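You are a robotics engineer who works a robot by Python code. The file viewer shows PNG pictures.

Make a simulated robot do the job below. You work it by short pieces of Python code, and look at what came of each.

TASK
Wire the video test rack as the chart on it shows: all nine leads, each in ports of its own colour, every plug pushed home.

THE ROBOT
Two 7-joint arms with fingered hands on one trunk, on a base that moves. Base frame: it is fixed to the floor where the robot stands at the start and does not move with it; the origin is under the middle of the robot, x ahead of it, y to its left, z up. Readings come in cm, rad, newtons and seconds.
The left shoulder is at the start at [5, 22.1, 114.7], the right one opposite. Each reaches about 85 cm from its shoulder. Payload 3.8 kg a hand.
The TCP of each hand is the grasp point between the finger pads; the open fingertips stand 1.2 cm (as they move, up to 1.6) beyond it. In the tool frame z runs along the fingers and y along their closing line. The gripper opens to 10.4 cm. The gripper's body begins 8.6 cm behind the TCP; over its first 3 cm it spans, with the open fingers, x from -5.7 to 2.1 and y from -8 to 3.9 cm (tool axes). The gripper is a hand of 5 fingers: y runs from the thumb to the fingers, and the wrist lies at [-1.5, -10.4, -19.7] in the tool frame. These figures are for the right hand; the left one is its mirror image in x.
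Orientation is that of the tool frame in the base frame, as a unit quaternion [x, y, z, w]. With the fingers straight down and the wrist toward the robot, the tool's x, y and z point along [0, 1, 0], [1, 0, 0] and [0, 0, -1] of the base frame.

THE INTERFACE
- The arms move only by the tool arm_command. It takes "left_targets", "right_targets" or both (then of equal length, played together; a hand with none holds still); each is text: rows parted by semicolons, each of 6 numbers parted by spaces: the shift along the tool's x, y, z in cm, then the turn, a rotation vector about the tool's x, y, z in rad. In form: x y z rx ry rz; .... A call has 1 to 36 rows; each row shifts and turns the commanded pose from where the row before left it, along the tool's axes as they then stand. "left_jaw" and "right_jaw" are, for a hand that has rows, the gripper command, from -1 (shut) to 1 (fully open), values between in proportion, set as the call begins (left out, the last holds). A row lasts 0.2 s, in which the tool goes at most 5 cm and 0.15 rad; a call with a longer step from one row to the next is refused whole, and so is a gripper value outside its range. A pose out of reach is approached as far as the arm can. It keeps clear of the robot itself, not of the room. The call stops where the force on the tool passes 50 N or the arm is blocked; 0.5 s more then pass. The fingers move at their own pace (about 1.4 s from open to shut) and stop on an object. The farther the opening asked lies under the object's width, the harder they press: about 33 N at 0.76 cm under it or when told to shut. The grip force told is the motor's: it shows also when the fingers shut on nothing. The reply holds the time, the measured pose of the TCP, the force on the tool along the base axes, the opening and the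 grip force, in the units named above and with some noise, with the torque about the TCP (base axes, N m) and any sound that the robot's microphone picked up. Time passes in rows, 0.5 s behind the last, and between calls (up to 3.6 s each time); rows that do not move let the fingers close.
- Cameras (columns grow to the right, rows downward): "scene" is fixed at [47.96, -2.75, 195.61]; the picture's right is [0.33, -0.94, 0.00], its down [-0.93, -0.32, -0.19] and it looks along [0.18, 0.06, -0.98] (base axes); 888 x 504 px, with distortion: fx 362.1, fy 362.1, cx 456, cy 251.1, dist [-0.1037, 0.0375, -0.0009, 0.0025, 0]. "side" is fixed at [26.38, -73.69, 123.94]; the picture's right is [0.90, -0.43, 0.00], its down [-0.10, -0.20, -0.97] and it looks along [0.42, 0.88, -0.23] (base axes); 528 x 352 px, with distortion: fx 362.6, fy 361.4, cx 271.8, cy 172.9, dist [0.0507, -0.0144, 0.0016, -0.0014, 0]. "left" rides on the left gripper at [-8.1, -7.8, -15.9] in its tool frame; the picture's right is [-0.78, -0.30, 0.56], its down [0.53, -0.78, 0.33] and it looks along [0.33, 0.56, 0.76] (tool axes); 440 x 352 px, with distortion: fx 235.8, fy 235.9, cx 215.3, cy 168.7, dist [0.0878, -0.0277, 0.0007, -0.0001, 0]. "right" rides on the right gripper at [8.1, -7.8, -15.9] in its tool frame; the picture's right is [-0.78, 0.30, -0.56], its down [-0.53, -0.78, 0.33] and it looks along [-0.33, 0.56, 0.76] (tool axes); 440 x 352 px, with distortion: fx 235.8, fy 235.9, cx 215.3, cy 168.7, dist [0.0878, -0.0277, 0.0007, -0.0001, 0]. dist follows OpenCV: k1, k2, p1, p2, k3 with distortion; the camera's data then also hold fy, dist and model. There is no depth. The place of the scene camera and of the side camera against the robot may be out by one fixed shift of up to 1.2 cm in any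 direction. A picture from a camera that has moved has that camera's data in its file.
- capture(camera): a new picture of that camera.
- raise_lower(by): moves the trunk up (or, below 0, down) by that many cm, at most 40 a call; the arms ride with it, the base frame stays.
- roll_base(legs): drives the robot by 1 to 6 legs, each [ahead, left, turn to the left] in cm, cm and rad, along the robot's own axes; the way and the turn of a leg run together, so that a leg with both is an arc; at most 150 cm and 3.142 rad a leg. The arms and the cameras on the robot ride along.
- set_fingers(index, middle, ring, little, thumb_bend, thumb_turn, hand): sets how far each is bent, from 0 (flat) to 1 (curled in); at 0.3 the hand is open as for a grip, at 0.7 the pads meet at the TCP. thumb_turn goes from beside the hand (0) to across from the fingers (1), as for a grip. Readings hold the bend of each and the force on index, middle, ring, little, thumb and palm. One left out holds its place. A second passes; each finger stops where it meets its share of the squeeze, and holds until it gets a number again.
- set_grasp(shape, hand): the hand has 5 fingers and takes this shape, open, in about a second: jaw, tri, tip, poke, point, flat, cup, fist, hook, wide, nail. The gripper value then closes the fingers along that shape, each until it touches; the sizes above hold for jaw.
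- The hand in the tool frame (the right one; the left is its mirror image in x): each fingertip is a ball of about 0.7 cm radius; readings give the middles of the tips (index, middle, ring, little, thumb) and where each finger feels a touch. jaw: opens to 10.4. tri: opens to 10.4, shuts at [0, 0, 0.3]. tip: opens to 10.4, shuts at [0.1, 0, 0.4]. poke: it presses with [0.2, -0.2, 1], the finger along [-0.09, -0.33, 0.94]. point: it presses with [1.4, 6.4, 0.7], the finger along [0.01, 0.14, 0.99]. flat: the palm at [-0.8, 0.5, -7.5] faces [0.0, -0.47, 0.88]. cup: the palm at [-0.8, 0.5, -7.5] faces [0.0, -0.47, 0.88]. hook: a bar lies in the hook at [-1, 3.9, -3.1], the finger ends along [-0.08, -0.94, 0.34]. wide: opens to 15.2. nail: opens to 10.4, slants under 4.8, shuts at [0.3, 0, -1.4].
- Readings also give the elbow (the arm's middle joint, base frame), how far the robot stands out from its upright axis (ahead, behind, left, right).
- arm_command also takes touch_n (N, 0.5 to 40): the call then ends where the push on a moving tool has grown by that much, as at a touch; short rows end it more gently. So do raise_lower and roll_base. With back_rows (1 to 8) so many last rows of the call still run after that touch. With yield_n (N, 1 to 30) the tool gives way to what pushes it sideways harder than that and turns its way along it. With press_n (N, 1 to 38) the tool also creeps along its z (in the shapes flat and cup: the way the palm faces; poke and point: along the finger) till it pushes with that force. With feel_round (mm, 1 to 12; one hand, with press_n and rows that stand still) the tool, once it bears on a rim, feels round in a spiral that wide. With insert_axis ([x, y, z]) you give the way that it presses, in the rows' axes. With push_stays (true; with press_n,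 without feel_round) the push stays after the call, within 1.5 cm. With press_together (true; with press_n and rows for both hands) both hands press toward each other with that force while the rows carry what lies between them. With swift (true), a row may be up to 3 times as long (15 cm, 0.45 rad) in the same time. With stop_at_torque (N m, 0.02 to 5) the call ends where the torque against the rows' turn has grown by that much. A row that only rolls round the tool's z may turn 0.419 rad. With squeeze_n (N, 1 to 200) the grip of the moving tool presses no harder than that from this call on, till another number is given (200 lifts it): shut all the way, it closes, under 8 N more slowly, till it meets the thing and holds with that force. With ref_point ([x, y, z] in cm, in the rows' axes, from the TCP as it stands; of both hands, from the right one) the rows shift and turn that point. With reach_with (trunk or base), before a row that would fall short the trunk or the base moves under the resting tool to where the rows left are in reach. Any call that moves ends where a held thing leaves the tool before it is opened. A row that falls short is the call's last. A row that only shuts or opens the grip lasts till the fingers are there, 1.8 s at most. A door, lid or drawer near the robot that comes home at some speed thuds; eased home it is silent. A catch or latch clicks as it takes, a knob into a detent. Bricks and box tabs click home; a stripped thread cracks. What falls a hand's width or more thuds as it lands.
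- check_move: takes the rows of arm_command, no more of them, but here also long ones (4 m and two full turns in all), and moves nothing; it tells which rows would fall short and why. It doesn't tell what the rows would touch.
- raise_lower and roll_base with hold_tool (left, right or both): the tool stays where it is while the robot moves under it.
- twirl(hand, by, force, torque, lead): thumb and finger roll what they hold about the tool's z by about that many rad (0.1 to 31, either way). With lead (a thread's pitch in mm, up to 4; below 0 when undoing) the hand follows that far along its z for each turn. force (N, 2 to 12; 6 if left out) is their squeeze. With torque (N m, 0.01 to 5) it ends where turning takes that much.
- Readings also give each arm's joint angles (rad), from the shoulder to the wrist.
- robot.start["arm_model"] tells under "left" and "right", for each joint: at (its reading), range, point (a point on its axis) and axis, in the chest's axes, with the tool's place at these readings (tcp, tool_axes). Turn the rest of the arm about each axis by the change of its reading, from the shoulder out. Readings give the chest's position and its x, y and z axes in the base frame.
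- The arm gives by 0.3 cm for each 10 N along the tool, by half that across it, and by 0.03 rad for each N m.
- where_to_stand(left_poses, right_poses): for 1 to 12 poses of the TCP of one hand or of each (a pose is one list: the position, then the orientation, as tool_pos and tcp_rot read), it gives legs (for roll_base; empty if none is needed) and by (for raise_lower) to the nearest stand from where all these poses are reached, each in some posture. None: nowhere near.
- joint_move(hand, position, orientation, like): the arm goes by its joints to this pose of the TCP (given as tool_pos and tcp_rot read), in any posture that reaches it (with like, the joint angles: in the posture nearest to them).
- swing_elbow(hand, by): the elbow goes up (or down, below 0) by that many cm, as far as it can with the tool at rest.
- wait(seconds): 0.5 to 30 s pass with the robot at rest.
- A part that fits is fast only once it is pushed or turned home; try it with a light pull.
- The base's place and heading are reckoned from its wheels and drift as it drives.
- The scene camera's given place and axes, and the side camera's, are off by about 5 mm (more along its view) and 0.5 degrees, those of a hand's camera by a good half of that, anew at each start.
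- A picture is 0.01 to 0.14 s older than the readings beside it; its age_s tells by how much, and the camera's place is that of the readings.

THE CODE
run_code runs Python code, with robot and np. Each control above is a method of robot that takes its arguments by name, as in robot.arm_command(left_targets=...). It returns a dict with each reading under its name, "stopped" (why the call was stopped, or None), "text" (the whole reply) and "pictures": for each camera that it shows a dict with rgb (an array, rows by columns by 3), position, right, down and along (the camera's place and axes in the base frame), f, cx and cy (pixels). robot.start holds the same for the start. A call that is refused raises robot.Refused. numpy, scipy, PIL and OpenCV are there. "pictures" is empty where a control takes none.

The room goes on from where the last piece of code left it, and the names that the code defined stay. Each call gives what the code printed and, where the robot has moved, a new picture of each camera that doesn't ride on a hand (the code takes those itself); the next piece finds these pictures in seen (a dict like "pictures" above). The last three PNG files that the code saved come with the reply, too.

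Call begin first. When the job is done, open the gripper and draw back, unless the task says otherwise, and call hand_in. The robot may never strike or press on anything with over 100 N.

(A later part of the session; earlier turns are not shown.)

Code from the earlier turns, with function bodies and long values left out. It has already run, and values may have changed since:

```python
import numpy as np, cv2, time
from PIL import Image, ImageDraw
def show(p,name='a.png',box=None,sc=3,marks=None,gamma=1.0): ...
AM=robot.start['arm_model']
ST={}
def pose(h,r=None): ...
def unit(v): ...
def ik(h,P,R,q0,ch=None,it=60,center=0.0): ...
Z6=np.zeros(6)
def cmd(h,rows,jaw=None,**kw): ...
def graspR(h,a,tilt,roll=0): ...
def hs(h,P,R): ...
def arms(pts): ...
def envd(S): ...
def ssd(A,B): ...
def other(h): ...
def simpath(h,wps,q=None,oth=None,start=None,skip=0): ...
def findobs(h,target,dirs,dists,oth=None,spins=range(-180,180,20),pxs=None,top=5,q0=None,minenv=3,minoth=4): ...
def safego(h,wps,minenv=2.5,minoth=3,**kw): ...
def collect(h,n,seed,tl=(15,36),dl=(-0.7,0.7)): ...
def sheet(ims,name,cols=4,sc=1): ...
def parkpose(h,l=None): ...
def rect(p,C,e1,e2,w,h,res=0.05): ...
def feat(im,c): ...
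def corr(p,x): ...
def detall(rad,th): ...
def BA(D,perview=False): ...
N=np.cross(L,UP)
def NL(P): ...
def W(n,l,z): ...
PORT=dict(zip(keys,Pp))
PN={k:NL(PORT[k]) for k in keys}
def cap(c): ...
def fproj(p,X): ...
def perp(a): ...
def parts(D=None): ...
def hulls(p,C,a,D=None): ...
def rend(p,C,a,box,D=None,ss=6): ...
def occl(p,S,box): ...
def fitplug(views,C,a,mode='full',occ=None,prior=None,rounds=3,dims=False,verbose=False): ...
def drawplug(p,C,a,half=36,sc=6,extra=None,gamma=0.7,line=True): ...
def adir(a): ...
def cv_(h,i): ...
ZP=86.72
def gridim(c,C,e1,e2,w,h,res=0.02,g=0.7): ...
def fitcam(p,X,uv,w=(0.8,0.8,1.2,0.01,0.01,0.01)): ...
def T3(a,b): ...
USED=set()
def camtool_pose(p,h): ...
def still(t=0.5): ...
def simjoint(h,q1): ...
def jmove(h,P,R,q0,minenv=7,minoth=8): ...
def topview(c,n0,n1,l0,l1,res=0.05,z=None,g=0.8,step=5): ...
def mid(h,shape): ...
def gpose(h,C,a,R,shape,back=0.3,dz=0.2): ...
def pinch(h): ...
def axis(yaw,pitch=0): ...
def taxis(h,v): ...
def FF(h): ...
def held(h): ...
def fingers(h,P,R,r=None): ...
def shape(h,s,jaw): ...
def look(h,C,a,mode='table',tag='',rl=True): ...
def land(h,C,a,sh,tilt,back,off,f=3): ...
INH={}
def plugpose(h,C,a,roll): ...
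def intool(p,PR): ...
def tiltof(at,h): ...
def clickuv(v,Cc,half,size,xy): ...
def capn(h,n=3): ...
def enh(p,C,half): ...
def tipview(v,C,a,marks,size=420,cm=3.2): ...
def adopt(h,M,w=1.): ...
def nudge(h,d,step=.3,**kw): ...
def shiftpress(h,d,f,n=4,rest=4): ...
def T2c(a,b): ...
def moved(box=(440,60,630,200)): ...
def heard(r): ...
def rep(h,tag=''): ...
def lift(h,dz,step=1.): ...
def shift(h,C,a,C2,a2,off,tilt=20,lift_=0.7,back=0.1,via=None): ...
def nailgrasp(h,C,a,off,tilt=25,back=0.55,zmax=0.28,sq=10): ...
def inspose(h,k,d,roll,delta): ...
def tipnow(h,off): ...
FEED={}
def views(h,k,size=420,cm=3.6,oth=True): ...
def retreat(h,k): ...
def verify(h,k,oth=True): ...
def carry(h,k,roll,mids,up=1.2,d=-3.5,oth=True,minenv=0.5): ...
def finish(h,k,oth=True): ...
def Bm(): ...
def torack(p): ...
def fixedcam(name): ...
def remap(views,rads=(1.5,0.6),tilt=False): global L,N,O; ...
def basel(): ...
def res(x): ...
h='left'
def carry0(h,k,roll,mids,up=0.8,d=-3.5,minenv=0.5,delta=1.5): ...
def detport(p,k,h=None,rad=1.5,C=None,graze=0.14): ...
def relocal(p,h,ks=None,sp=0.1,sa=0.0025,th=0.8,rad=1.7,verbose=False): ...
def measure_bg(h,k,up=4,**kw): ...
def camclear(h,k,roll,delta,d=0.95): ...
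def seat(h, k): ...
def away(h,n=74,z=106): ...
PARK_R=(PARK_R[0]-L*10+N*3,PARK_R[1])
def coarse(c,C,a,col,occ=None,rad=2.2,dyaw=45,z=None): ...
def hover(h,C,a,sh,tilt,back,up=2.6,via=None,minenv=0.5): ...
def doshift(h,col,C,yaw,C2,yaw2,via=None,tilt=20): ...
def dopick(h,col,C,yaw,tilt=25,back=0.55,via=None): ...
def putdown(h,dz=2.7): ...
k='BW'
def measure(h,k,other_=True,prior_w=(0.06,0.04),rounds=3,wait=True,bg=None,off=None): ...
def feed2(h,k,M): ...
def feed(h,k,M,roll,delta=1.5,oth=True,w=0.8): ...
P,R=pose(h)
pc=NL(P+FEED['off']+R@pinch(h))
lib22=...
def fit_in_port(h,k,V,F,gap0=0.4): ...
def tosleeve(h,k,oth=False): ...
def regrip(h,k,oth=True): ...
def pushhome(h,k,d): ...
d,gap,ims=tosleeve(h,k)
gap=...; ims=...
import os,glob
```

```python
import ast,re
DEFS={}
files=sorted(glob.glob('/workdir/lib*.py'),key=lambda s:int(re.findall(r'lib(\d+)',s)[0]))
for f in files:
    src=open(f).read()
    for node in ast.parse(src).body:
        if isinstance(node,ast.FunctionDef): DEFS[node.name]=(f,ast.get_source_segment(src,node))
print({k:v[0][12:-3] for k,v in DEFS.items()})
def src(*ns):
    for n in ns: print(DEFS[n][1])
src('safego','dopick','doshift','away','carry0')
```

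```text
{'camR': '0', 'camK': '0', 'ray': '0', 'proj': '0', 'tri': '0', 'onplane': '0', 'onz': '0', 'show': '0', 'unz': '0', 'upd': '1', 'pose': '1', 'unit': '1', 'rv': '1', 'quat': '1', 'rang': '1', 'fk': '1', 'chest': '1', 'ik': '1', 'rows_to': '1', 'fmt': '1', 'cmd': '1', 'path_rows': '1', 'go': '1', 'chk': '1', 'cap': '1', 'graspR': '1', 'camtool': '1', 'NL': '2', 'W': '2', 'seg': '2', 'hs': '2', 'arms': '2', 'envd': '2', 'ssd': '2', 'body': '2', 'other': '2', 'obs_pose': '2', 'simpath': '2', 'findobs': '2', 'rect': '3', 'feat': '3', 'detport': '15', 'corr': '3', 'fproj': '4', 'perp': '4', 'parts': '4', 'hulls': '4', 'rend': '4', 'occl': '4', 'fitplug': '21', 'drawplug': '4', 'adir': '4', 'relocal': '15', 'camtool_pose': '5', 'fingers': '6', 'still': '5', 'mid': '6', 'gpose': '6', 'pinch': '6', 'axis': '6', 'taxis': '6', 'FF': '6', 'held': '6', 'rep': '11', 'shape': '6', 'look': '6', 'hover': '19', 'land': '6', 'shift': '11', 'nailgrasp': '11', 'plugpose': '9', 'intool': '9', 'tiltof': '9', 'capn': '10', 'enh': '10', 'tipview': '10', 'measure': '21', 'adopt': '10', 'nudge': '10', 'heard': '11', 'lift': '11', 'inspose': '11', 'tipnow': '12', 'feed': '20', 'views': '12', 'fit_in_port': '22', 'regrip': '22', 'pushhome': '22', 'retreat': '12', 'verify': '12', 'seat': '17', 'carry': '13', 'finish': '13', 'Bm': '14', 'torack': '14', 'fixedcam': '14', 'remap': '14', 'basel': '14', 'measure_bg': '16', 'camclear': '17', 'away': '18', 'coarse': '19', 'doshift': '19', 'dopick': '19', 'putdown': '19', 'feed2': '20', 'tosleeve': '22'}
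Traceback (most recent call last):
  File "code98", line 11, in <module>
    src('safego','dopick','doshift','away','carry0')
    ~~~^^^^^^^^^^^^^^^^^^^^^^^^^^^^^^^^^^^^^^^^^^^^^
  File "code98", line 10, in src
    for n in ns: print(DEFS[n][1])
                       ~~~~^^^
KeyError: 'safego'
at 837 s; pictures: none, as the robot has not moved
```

```python
src('measure','feed','finish','tosleeve','pushhome','retreat','verify')
```

```text
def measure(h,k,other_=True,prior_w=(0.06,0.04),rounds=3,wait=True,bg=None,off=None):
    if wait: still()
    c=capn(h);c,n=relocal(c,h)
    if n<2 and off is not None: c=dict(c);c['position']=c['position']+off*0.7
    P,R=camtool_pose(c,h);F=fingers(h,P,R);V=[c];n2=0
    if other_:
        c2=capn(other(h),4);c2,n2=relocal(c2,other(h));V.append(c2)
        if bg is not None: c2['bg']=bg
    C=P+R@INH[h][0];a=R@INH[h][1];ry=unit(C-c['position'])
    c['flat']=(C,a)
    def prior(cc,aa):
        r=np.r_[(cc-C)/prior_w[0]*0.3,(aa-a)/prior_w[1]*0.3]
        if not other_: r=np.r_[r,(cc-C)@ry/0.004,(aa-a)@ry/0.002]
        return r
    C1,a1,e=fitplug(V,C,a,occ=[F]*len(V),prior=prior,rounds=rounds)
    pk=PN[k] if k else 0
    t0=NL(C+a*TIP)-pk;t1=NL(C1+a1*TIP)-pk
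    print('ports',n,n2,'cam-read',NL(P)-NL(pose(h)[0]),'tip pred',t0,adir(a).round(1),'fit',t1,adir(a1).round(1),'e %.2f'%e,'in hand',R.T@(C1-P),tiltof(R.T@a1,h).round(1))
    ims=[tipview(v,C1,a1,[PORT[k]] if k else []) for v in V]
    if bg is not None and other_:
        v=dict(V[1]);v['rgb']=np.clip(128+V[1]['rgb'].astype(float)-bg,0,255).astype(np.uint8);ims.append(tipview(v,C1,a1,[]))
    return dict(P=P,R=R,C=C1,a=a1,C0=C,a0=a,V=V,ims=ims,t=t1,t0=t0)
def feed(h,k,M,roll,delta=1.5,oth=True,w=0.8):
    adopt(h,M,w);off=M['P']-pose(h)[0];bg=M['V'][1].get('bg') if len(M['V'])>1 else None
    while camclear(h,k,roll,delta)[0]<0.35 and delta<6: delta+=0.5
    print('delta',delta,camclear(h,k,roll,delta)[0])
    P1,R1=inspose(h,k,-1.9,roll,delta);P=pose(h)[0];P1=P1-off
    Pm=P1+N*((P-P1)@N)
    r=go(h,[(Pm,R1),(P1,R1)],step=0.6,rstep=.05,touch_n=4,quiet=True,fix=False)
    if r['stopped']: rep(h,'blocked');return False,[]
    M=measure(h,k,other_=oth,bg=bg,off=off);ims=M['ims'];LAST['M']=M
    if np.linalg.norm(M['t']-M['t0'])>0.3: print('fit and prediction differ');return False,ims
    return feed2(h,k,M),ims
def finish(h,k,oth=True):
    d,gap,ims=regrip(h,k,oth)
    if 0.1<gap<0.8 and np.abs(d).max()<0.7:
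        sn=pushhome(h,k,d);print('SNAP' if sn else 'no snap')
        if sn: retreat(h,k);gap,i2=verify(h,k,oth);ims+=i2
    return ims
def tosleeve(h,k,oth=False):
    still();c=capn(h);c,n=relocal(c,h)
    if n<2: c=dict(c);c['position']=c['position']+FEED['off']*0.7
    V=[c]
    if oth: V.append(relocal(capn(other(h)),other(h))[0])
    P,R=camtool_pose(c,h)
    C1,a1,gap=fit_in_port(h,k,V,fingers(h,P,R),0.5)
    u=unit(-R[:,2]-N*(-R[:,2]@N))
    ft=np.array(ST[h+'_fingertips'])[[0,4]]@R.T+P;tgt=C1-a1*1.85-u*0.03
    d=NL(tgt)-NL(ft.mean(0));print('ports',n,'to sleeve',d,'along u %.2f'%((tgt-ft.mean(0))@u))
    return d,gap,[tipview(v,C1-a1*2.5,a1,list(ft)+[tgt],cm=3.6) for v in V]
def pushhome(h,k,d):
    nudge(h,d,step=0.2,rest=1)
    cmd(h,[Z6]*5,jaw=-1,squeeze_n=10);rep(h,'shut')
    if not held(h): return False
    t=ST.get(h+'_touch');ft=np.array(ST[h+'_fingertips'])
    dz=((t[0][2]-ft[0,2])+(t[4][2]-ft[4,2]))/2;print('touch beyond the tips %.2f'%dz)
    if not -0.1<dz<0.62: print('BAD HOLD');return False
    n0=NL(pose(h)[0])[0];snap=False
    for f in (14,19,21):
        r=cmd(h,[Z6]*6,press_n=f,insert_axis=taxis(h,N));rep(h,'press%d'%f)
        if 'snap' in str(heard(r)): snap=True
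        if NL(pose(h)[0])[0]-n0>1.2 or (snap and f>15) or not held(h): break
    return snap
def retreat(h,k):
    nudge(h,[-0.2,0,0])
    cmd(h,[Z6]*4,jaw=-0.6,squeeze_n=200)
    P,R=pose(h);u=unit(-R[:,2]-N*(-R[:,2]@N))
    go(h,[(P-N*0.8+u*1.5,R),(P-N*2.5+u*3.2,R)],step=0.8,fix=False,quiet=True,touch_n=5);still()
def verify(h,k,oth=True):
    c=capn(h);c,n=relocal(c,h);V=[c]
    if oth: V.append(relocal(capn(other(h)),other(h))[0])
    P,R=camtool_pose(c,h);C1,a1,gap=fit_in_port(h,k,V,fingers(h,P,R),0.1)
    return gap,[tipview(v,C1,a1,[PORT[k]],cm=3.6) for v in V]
at 837 s; pictures: none, as the robot has not moved
```

```python
import inspect
src('dopick','doshift','away','coarse','hover','nailgrasp','shift','gpose','land')
```

```text
at 837 s; pictures: none, as the robot has not moved
```

```python
src('feed2','seat','regrip','fit_in_port','inspose','camclear','carry','remap','relocal','capn','putdown','basel','fixedcam','plugpose','nudge','views')
print(USED, basel())
```

```text
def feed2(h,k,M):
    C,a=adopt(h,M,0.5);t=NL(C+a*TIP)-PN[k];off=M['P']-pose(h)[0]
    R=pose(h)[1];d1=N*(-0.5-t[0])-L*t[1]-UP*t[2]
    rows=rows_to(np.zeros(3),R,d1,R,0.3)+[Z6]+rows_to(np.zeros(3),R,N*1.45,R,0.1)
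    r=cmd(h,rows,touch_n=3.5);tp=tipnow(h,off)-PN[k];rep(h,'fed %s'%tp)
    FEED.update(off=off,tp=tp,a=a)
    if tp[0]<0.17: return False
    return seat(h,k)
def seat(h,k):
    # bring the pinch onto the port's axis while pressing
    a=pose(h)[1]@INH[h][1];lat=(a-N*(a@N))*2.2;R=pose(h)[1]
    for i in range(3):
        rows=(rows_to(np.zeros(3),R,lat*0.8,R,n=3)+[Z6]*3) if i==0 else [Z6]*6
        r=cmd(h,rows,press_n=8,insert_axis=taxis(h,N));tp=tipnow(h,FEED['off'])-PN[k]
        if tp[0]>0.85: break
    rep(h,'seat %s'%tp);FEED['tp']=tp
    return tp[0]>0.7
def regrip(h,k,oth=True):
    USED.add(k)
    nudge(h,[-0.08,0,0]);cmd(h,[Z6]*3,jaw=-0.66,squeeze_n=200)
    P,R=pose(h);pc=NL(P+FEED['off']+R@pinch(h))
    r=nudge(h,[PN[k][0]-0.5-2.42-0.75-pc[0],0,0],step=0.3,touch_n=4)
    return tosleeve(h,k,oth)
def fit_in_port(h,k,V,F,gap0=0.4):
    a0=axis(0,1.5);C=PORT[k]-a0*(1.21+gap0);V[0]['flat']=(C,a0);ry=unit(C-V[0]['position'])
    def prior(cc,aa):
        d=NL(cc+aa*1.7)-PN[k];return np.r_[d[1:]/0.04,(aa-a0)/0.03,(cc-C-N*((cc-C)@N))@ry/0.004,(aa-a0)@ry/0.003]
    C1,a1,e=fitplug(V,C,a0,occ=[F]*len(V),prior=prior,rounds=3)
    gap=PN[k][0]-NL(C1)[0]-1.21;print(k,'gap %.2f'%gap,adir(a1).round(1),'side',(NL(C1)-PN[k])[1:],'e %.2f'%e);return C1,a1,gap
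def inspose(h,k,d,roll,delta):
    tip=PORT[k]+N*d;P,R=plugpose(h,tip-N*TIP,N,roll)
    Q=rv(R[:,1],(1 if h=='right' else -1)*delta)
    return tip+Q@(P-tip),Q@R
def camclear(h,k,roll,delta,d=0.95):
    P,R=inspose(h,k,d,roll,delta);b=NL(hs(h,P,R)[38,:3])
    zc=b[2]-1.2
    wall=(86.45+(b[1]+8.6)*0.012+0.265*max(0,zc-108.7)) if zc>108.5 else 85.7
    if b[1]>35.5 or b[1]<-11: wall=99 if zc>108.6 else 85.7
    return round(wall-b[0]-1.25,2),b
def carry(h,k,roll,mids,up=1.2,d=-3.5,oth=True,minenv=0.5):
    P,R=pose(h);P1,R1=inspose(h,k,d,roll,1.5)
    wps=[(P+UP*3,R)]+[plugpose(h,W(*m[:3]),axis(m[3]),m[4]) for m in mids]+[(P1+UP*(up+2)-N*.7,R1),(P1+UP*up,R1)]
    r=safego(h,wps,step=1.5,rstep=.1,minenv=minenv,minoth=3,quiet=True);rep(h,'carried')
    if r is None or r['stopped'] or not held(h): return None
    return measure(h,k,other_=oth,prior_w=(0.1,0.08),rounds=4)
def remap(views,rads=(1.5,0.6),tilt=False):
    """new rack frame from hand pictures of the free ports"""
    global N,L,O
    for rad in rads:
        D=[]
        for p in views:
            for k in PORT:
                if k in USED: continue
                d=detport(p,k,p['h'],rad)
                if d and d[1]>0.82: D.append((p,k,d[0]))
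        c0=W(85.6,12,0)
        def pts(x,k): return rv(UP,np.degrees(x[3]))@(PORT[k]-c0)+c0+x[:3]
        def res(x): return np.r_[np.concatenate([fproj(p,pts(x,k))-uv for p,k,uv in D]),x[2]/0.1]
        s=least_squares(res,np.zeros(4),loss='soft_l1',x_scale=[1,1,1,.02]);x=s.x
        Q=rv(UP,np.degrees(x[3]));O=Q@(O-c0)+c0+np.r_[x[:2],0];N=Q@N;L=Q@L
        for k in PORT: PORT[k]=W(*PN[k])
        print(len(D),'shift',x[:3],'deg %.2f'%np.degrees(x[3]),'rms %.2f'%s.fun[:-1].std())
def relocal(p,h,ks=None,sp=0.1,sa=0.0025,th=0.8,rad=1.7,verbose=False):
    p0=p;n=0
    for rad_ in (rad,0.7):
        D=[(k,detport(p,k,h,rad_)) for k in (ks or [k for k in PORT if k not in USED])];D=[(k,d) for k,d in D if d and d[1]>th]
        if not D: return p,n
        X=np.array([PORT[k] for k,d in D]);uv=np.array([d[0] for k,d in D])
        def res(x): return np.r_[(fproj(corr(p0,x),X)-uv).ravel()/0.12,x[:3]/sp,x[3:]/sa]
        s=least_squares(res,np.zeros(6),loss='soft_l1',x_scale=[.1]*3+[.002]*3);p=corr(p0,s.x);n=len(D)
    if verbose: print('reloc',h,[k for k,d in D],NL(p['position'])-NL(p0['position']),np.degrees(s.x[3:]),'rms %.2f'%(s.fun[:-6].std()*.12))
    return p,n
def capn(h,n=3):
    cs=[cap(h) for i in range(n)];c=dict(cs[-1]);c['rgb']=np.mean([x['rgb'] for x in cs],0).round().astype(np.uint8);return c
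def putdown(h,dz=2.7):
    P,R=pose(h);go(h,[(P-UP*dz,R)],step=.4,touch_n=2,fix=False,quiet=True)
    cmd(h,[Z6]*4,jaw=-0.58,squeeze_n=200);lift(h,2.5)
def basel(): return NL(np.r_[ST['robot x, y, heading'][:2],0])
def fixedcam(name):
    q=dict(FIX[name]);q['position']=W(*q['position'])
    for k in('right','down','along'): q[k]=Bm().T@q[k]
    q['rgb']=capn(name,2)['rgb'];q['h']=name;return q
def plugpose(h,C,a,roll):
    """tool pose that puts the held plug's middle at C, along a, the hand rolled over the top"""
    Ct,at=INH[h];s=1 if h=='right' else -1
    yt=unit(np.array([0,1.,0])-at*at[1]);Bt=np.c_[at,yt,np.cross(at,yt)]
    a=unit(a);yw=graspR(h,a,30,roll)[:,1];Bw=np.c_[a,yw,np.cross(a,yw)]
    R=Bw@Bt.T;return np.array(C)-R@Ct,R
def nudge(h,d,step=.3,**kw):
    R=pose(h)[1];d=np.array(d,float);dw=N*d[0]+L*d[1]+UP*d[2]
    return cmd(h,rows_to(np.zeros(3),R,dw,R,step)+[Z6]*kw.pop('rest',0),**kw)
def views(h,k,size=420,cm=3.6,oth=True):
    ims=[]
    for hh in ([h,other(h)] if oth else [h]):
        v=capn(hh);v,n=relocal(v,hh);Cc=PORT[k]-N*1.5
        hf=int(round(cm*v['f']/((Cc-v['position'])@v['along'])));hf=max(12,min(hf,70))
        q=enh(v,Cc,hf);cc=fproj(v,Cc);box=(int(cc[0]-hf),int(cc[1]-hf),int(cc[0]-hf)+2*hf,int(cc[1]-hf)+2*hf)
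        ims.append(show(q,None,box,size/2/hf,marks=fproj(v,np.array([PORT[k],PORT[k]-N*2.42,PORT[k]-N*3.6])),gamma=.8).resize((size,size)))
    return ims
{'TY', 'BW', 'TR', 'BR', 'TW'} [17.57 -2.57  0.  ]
at 837 s; pictures: none, as the robot has not moved
```

```python
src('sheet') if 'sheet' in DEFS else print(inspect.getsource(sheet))
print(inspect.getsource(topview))
print(NL(pose('left')[0]),NL(pose('right')[0]))
g1,i1=verify('left','BW',True)
g2,i2=verify('left','BR',True)
sheet(i1+i2,'v.png',2,1)
sc=fixedcam('scene')
im=topview(sc,45,92,-22,48,0.06)
print(type(im))
(im if hasattr(im,'save') else Image.fromarray(im)).save('top.png')
```

```text
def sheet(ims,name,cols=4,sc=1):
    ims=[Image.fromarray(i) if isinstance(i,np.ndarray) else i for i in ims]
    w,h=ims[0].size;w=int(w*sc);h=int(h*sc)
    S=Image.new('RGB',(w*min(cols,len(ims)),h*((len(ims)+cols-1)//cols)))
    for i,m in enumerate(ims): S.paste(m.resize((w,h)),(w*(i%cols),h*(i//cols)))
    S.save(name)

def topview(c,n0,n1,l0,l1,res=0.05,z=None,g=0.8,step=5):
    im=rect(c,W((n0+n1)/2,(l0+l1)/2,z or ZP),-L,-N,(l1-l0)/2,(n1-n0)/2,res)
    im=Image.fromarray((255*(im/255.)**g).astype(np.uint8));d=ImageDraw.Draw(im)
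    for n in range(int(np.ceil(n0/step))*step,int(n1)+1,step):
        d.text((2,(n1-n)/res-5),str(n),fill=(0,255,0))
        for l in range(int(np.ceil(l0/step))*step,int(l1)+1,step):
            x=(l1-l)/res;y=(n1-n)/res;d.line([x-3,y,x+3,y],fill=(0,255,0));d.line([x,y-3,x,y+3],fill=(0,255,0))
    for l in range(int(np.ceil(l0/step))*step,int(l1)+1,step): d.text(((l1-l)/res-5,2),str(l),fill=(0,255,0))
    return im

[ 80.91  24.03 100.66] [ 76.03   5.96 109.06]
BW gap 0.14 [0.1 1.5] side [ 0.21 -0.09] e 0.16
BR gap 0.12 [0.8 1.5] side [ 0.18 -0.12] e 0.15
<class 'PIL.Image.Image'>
at 837 s; pictures: v.png, top.png
```

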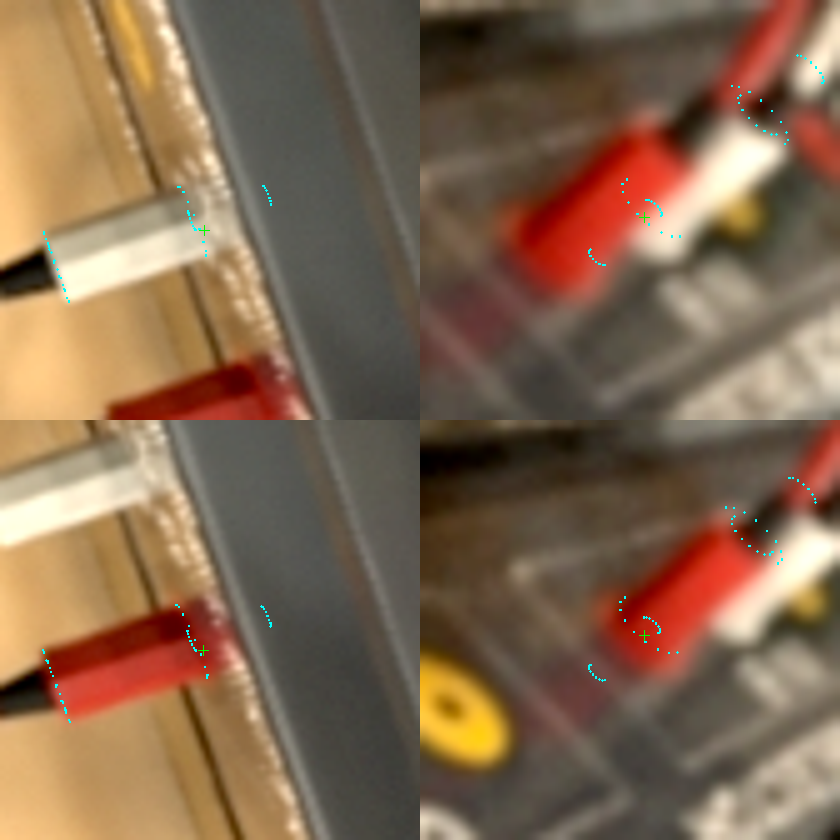

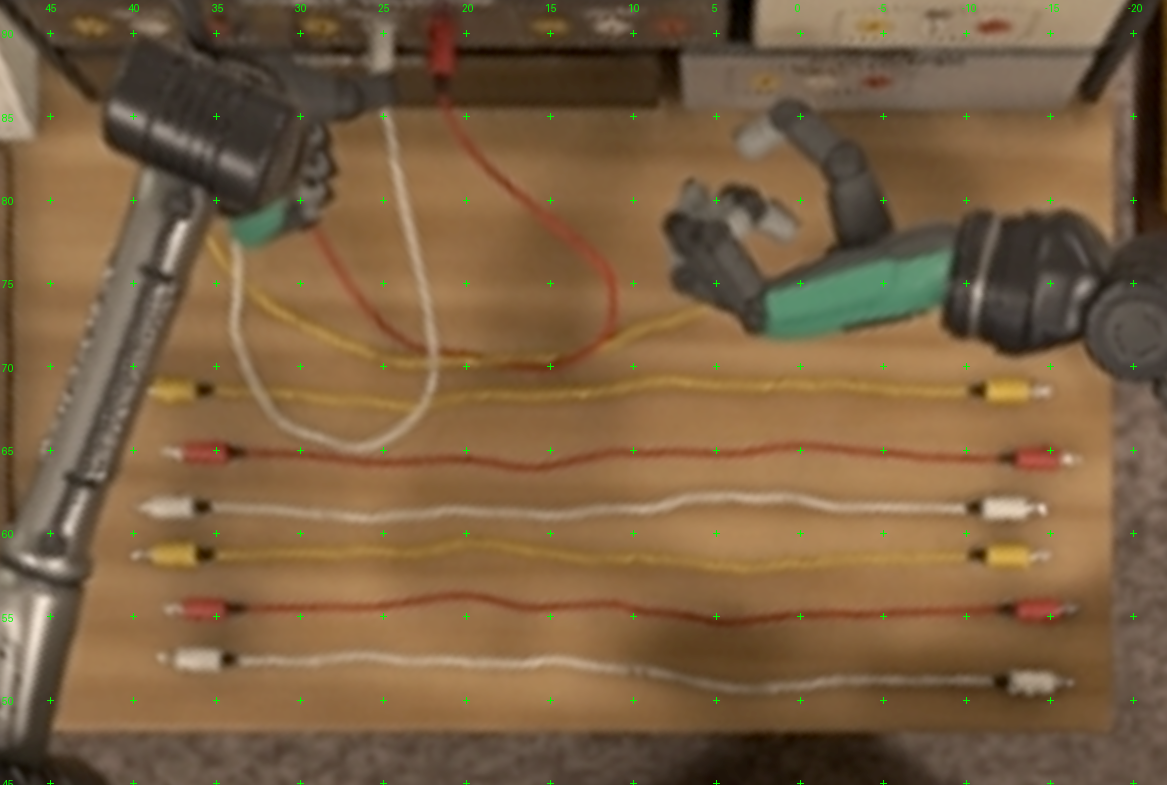

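```python
safego('right',[PARK_R],quiet=True)
away('left')
sc=fixedcam('scene')
topview(sc,45,92,-22,48,0.06).save('top.png')
print(NL(PARK_R[0]),NL(pose('left')[0]))
```

```text
[ 74.88 -28.07 113.05] [ 74.01  23.96 106.04]
at 842 s; pictures: scene, side, top.png
```

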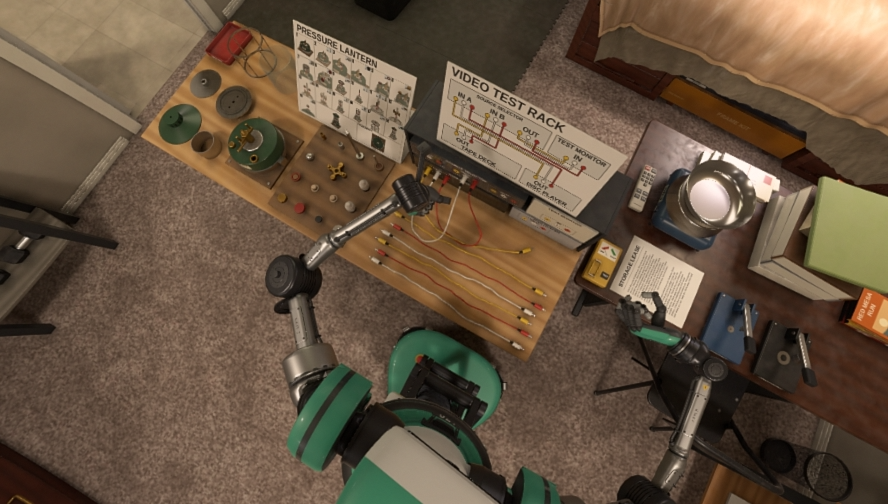

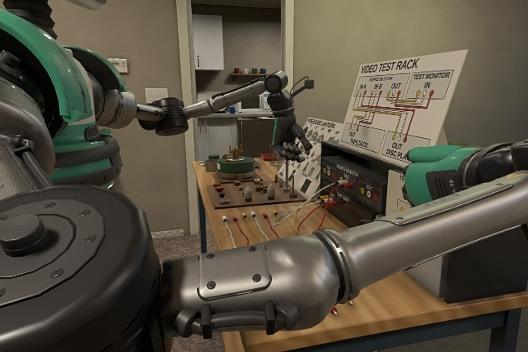

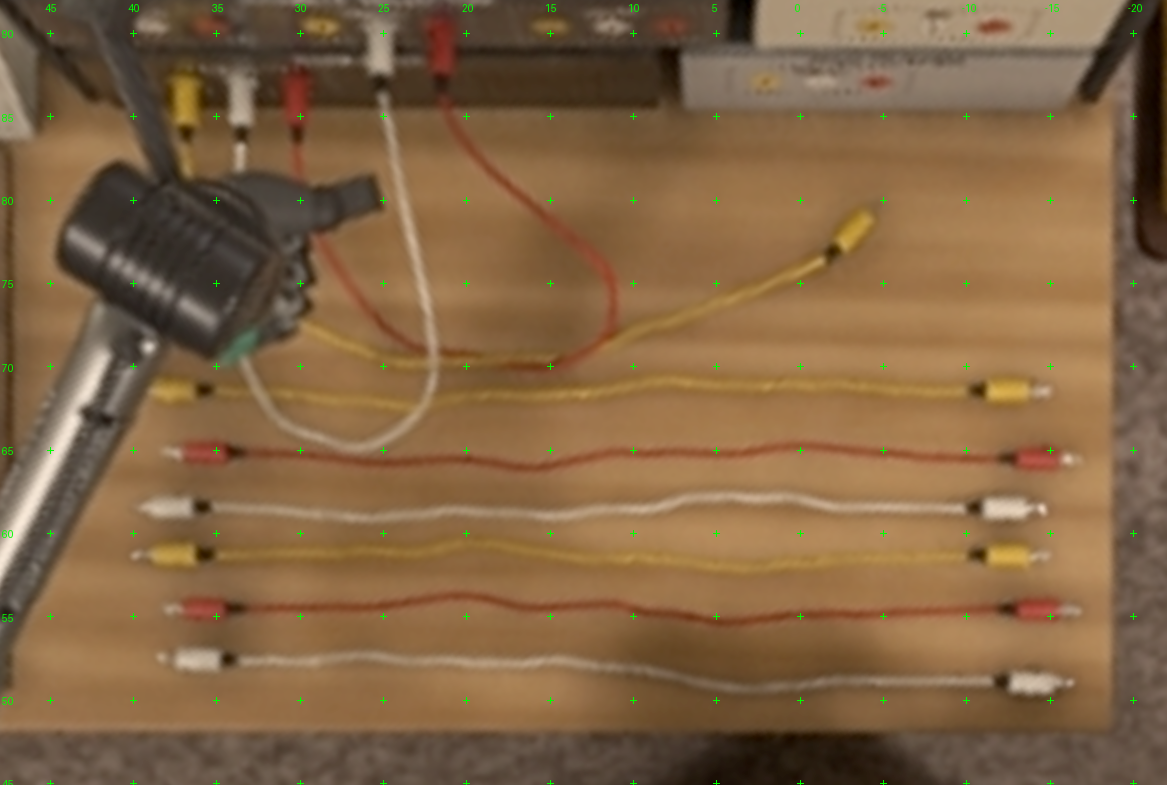

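```python
h='left'
via=(W(73,3,101),graspR(h,axis(-40),22,10))
ok,ims=dopick(h,'Y',(78.2,-3.2),-47,tilt=22,back=0.55,via=via)
print(ok)
sheet(ims,'v.png',3,1)
```

```text
hover ports 2 score 0.90 plug [78.26 -3.09 86.72] yaw -43 e 0.28 moved 0.1
landed pinch [77.84 -2.86 86.92] F [-0.1 -0.2  1.3] ff [0.5, 0.0, 0.0, 0.0, 2.6, 0.0] op 2.13 tch [(0, [0.29, 2.04, -0.85]), (4, [0.18, -2.01, -0.79])]   
held ports 2 cam-read [ 0.12  0.01 -0.06] plug [78.03 -3.32 86.72] [-43.52   0.  ] e 0.270
in hand [-0.62 -0.32 -1.19] [19.6 -0.6] pinch [-0.31 -0.2  -1.45]
lifted pinch [77.61 -2.86 89.08] F [ 0.4  0.3 -0.2] ff [9.0, 0.0, 0.0, 0.1, 8.9, 0.0] op 0.67 tch [(0, [-0.28, 0.53, -1.18]), (4, [-0.33, -0.67, -1.46])]   
True
at 856 s; pictures: scene, side, v.png
```

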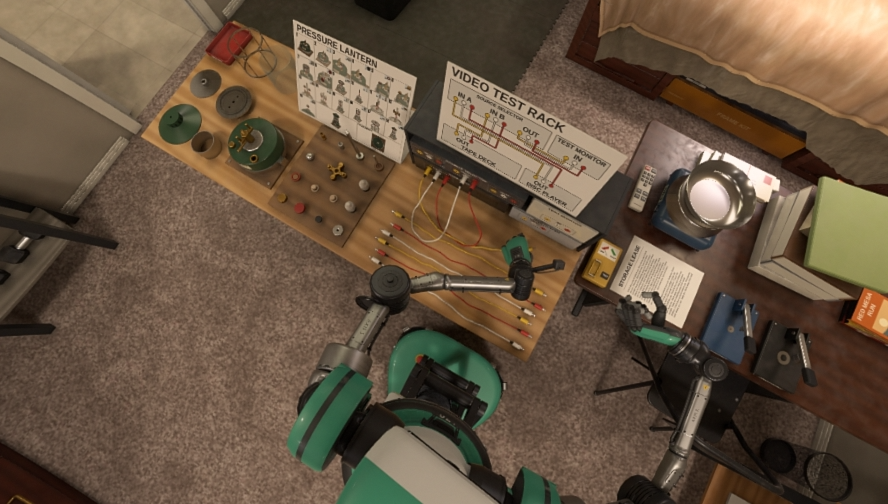

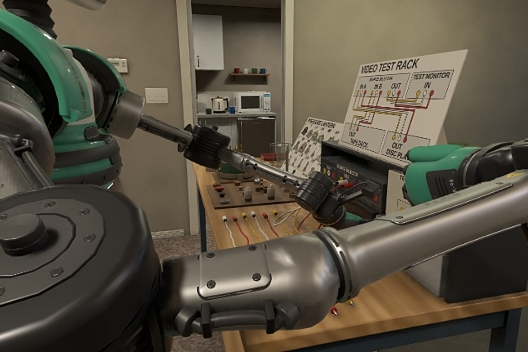

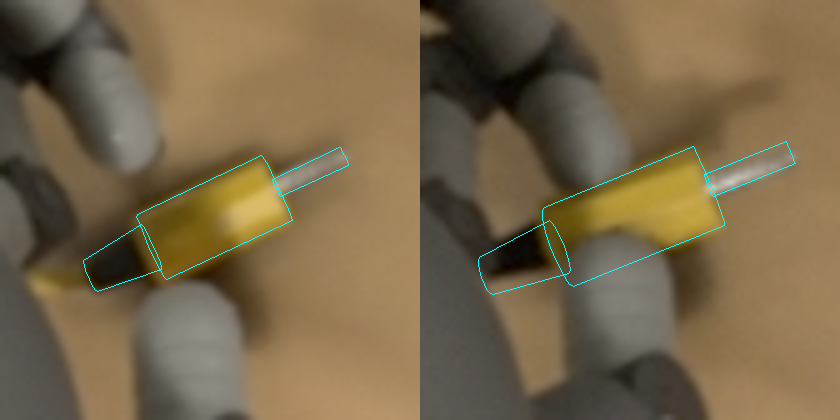

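```python
ok=carry0(h,'BY',35,[(75,4,98,-30,20),(73,16,104,-12,33),(75,26,104,0,35)],d=-5,up=0.8)
print(ok)
if ok:
    M=measure(h,'BY',other_=False)
    sheet(M['ims']+[show(M['V'][0])if False else Image.fromarray(M['V'][0]['rgb']).resize((525,420))],'v.png',2,1)
```

```text
carried pinch [77.93 26.26 99.94] F [ 1.2 -1.1 -0.3] ff [8.7, 0.0, 0.0, 0.0, 8.6, 0.1] op 0.67 tch [(0, [-0.27, 0.51, -1.35]), (4, [-0.28, -0.7, -1.41])]   
True
ports 4 0 cam-read [-0.1   0.03  0.  ] tip pred [-4.93 -0.06  0.82] [1.2 1.4] fit [-5.   -0.16  0.84] [-1.7  1.9] e 0.10 in hand [-0.56 -0.3  -1.23] [20.9 -3.3]
at 864 s; pictures: scene, side, v.png
```

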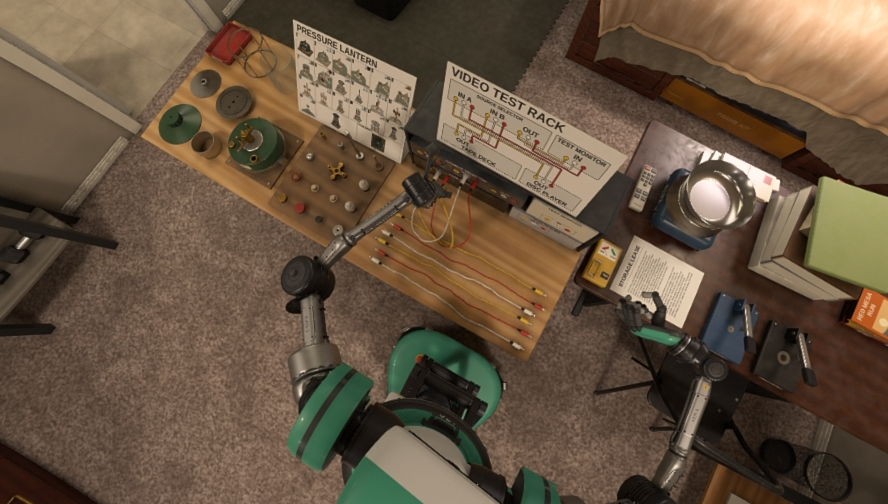

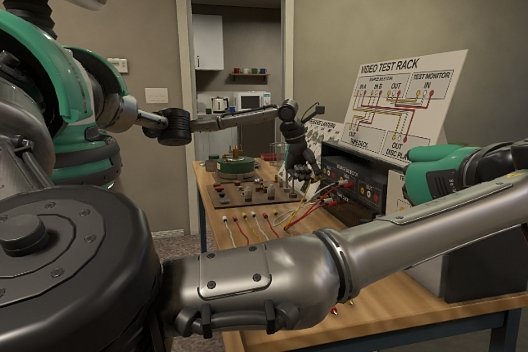

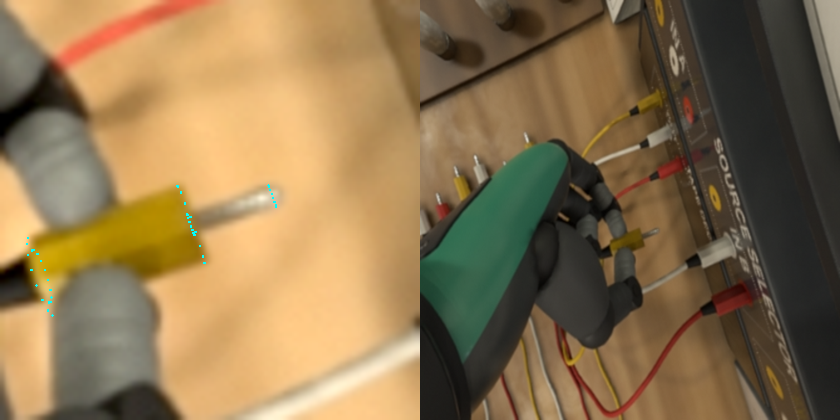

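```python
ok,ims=feed(h,'BY',M,35,w=0.6,oth=False)
print(ok)
if ok: ims+=finish(h,'BY',oth=False)
sheet(ims,'v.png',3,1)
```

```text
delta 1.5 1.91
ports 3 0 cam-read [-0.04 -0.05 -0.22] tip pred [-1.89 -0.    0.08] [0.7 1.2] fit [-1.89 -0.06  0.09] [-1.2  1.5] e 0.13 in hand [-0.59 -0.28 -1.23] [21.2 -4. ]
fed [ 0.25 -0.07 -0.28] pinch [83.07 26.36 99.06] F [-2.3 -0.8  0.1] ff [8.8, 0.1, 0.0, 0.0, 8.7, 0.0] op 0.67 tch [(0, [-0.32, 0.53, -1.28]), (4, [-0.27, -0.72, -1.45])]  STOP stopped in row 17 (left hand): the force on the tool changed by as much as  
seat [ 0.79 -0.05 -0.09] pinch [83.62 26.4  99.19] F [-7.1  0.6 -0.5] ff [9.1, 0.0, 0.0, 0.0, 8.6, 0.1] op 0.67 tch [(0, [-0.33, 0.57, -1.28]), (4, [-0.15, -0.65, -1.45])]   
True
BY gap 0.63 [0.6 1.4] side [ 0.02 -0.05] e 0.11
ports 0 to sleeve [ 0.1  -0.28  0.26] along u 0.05
shut pinch [82.01 26.21 99.25] F [-1.4  1.  -0.1] ff [19.3, 0.1, 0.1, 0.0, 8.5, 0.1] op 0.04 tch [(0, [-0.79, 0.23, -0.55]), (4, [-0.58, -0.5, -1.14])]   
touch beyond the tips 0.51
press14 pinch [82.07 26.07 99.26] F [-10.4   1.7  -0.1] ff [23.9, 0.1, 0.0, 0.0, 8.5, 0.0] op 0.04 tch [(0, [-0.79, 0.15, -0.66]), (4, [-0.56, -0.53, -0.92])]   
press19 pinch [82.55 26.3  99.19] F [-12.1   1.6   0.2] ff [27.7, 0.1, 0.0, 0.0, 8.3, 0.0] op 0.04 tch [(0, [-0.81, 0.09, -0.62]), (4, [-0.64, -0.56, -1.0])]   HEARD snap
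SNAP
BY gap 0.07 [0.7 1.4] side [-0.09 -0.01] e 0.17
at 890 s; pictures: scene, side, v.png
```

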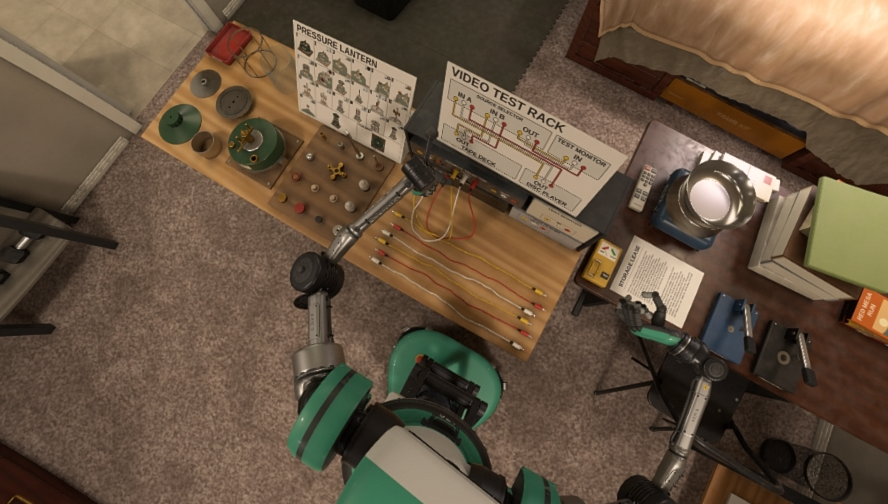

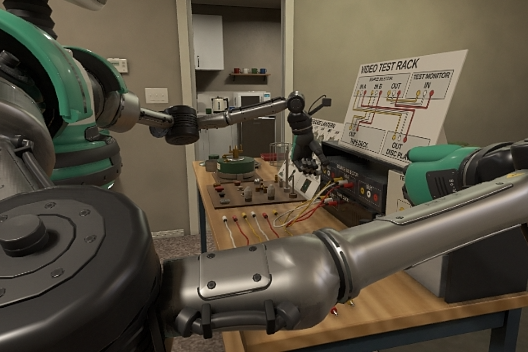

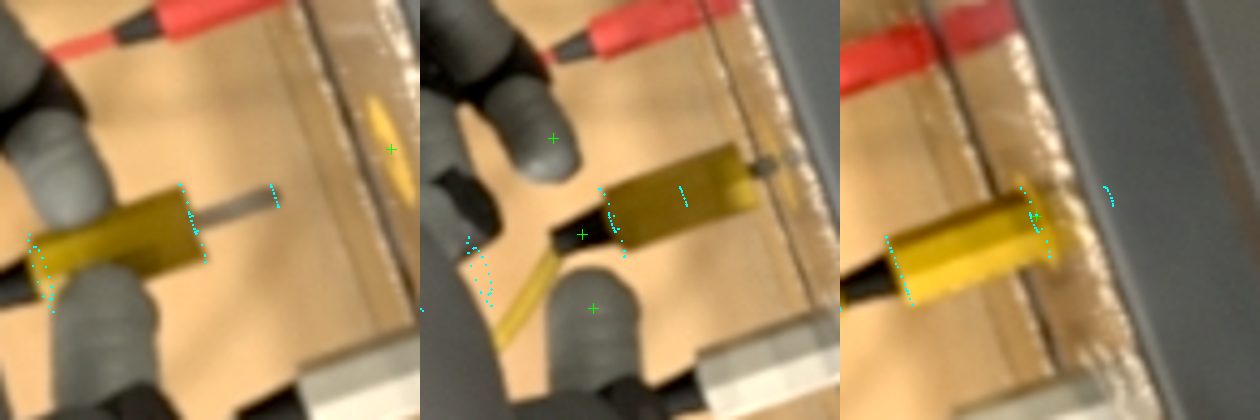

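```python
away('left')
safego('left',[(W(70,5,112),graspR('left',axis(-45),25,15))],quiet=True)
sc=fixedcam('scene')
topview(sc,45,92,-22,48,0.06).save('top.png')
src('fingers','mid','pinch','shape','held')
c=capn('left');Image.fromarray(c['rgb']).resize((880,704)).save('v.png')
```

```text
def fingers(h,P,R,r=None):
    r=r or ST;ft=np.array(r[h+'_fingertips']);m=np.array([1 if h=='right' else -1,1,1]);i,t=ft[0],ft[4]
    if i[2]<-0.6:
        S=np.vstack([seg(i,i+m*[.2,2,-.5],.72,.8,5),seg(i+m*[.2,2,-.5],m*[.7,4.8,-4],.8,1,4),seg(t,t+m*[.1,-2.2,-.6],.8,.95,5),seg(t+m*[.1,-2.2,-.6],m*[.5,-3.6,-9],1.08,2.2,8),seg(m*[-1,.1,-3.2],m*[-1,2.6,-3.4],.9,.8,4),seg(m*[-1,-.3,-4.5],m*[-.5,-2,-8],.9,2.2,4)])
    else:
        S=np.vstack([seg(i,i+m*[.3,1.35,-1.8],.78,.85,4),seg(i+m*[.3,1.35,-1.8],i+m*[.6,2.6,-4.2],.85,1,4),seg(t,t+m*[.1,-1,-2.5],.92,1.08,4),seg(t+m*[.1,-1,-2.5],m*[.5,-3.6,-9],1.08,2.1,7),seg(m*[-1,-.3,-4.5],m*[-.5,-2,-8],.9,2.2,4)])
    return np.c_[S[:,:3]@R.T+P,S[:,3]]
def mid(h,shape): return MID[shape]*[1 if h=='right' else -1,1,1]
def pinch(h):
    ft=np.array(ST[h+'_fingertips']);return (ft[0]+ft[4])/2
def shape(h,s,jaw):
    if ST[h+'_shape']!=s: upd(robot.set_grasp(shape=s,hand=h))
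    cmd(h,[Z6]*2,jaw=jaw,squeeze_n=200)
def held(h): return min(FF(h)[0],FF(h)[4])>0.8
at 896 s; pictures: scene, side, top.png, v.png
```

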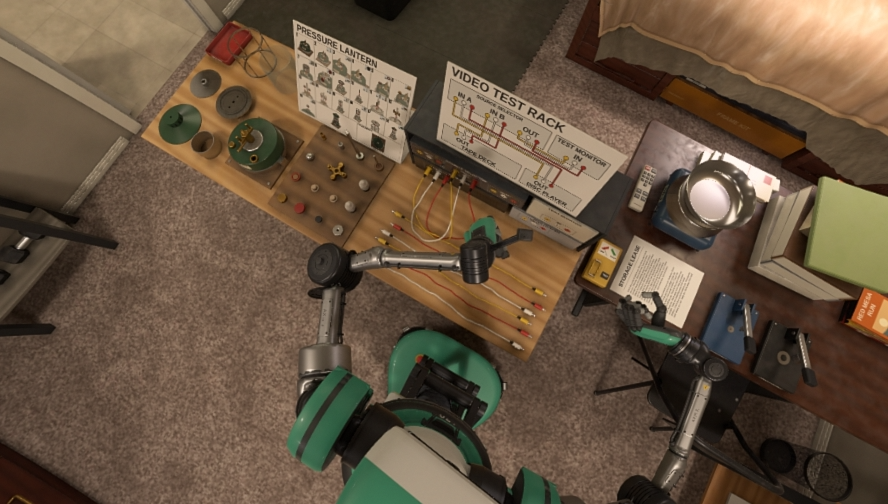

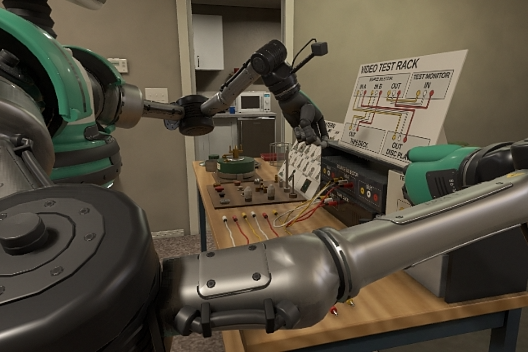

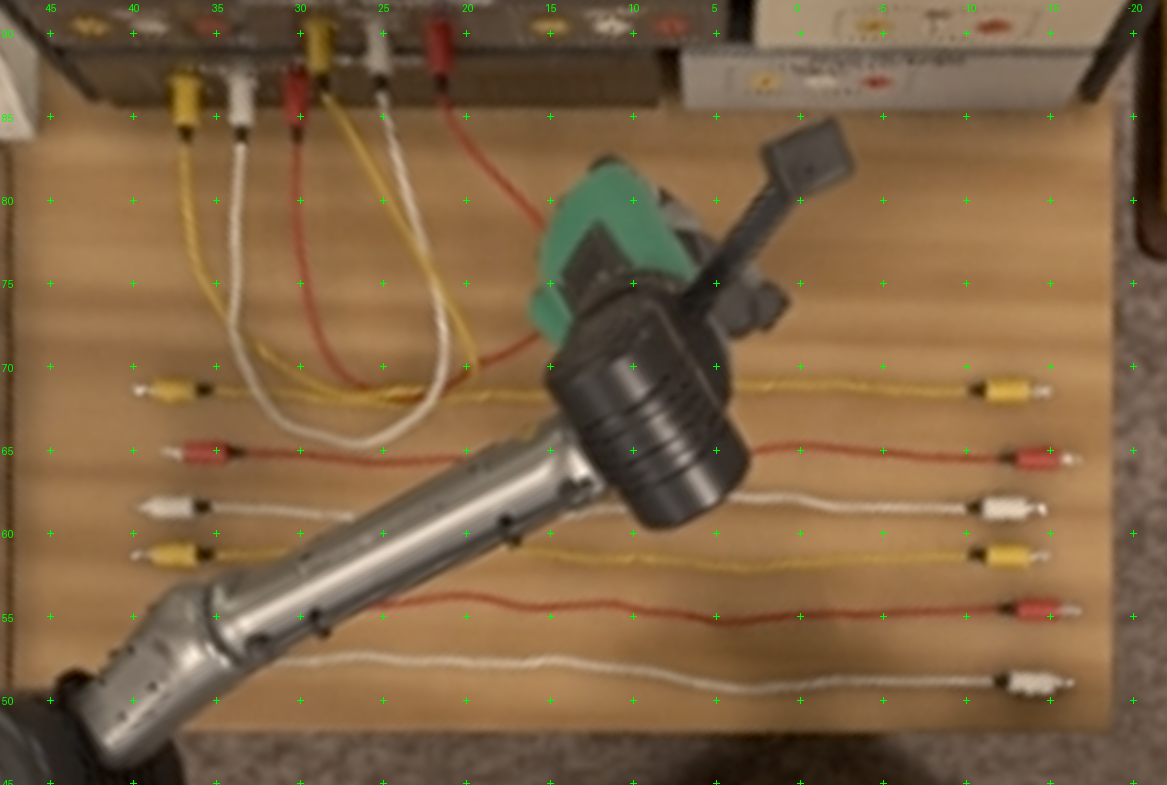

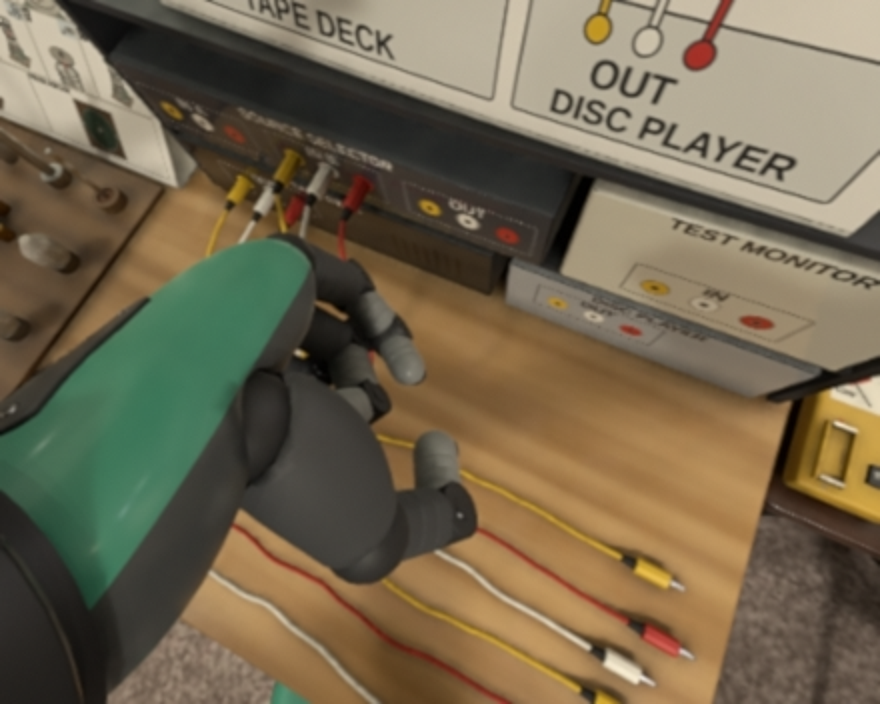

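```python
q0=np.array([1,0.7,-0.9,1.6,0.8,-1.5,2])
print(ST['right_joint angles'],ST['left_joint angles']);print(np.array(AM['right']['range']).T)
print(INH)
for yaw in (-60,-45,-30,-15,0,20,45):
    a=axis(yaw);R=graspR('right',a,25);G=gpose('right',W(75,-6,ZP),a,R,'nail',0.55)
    q,e,m,pts=ik('right',G,R,q0,center=0.3)
    print(yaw,q,round(e,2),round(m,2),envd(np.vstack([hs('right',G,R)[8:],arms(pts)])),NL(pts[3]))
for k in('DY','DW','DR'):
    for roll in (32,):
        P,R=inspose('right',k,0.9,roll,1.5);q,e,m,pts=ik('right',P,R,q0,center=0.3)
        print(k,roll,q,round(e,2),round(m,2),envd(np.vstack([hs('right',P,R)[8:],arms(pts)])),camclear('right',k,roll,1.5))
        P,R=inspose('left',k,0.9,roll,1.5);q,e,m,pts=ik('left',P,R,np.array(ST['left_joint angles']),center=0.3)
        print(' L',k,roll,q,round(e,2),round(m,2),envd(np.vstack([hs('left',P,R)[8:],arms(pts)])),camclear('left',k,roll,1.5))
```

```text
[0.88, 1.068, -0.67, 1.391, -0.637, 1.239, -0.051] [1.339, 0.634, -1.012, 1.906, 0.93, -1.789, 1.993]
[[-1.15 -0.4  -2.57  0.03 -2.86 -2.01 -3.  ]
 [ 2.97  2.57  2.57  2.51  2.86  2.01  3.  ]]
{'right': (array([ 0.61, -0.36, -1.12]), array([ 0.9 , -0.05,  0.44])), 'left': (array([-0.59, -0.29, -1.22]), array([-0.93, -0.05,  0.35]))}
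-60 [ 1.25 -0.4  -0.68  0.03  0.06 -1.85  3.  ] 14.82 0.0 (-0.0, 'table', 35) [ 45.71 -11.87 115.93]
-45 [ 1.2  -0.4  -0.75  0.1  -0.   -1.84  3.  ] 9.04 0.0 (-0.0, 'table', 35) [ 45.25 -11.73 114.75]
-30 [ 1.08 -0.38 -0.87  0.42 -0.03 -1.89  2.88] 2.61 0.02 (-0.0, 'table', 35) [ 43.94 -12.01 111.4 ]
-15 [ 0.95 -0.32 -0.81  0.64 -0.25 -1.83  2.63] 0.0 0.08 (-0.0, 'table', 35) [ 42.84 -13.8  108.02]
0 [ 0.74 -0.21 -0.74  1.   -0.45 -1.78  2.33] 0.0 0.19 (-0.0, 'table', 35) [ 39.9  -16.79 103.03]
20 [ 0.62 -0.04 -0.79  1.3  -0.39 -1.63  2.05] 0.0 0.36 (-0.0, 'table', 35) [ 37.87 -21.72 100.08]
45 [ 0.74  0.3  -1.04  1.52  0.01 -1.39  1.91] 0.01 0.62 (-0.0, 'table', 35) [ 39.71 -31.08 102.25]
DY 32 [ 1.24 -0.3  -0.98  0.41  0.46 -1.29  2.57] 0.0 0.1 (0.9, 'chart0', 30) (np.float64(1.25), array([ 84.22,  -0.57, 110.56]))
 L DY 32 [ 1.09  0.03 -0.83  0.84  0.44 -1.49  2.4 ] 0.0 0.43 (-0.7, 'chart0', 30) (np.float64(-0.51), array([ 86.01,   5.02, 110.43]))
DW 32 [ 1.11 -0.17 -0.82  0.67  0.29 -1.4   2.53] 0.0 0.23 (1.0, 'chart0', 30) (np.float64(1.26), array([ 84.18,  -3.77, 110.6 ]))
 L DW 32 [ 1.14 -0.05 -0.89  0.73  0.47 -1.45  2.45] 0.0 0.35 (-0.6, 'chart0', 30) (np.float64(-0.5), array([ 85.97,   1.82, 110.47]))
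DR 32 [ 1.03 -0.1  -0.72  0.81  0.21 -1.45  2.46] 0.0 0.3 (0.9, 'chart0', 30) (np.float64(1.18), array([ 84.22,  -6.98, 110.57]))
 L DR 32 [ 1.23 -0.15 -1.    0.55  0.57 -1.38  2.48] 0.0 0.25 (-0.7, 'chart0', 30) (np.float64(-0.58), array([ 86.01,  -1.39, 110.44]))
at 896 s; pictures: none, as the robot has not moved
```

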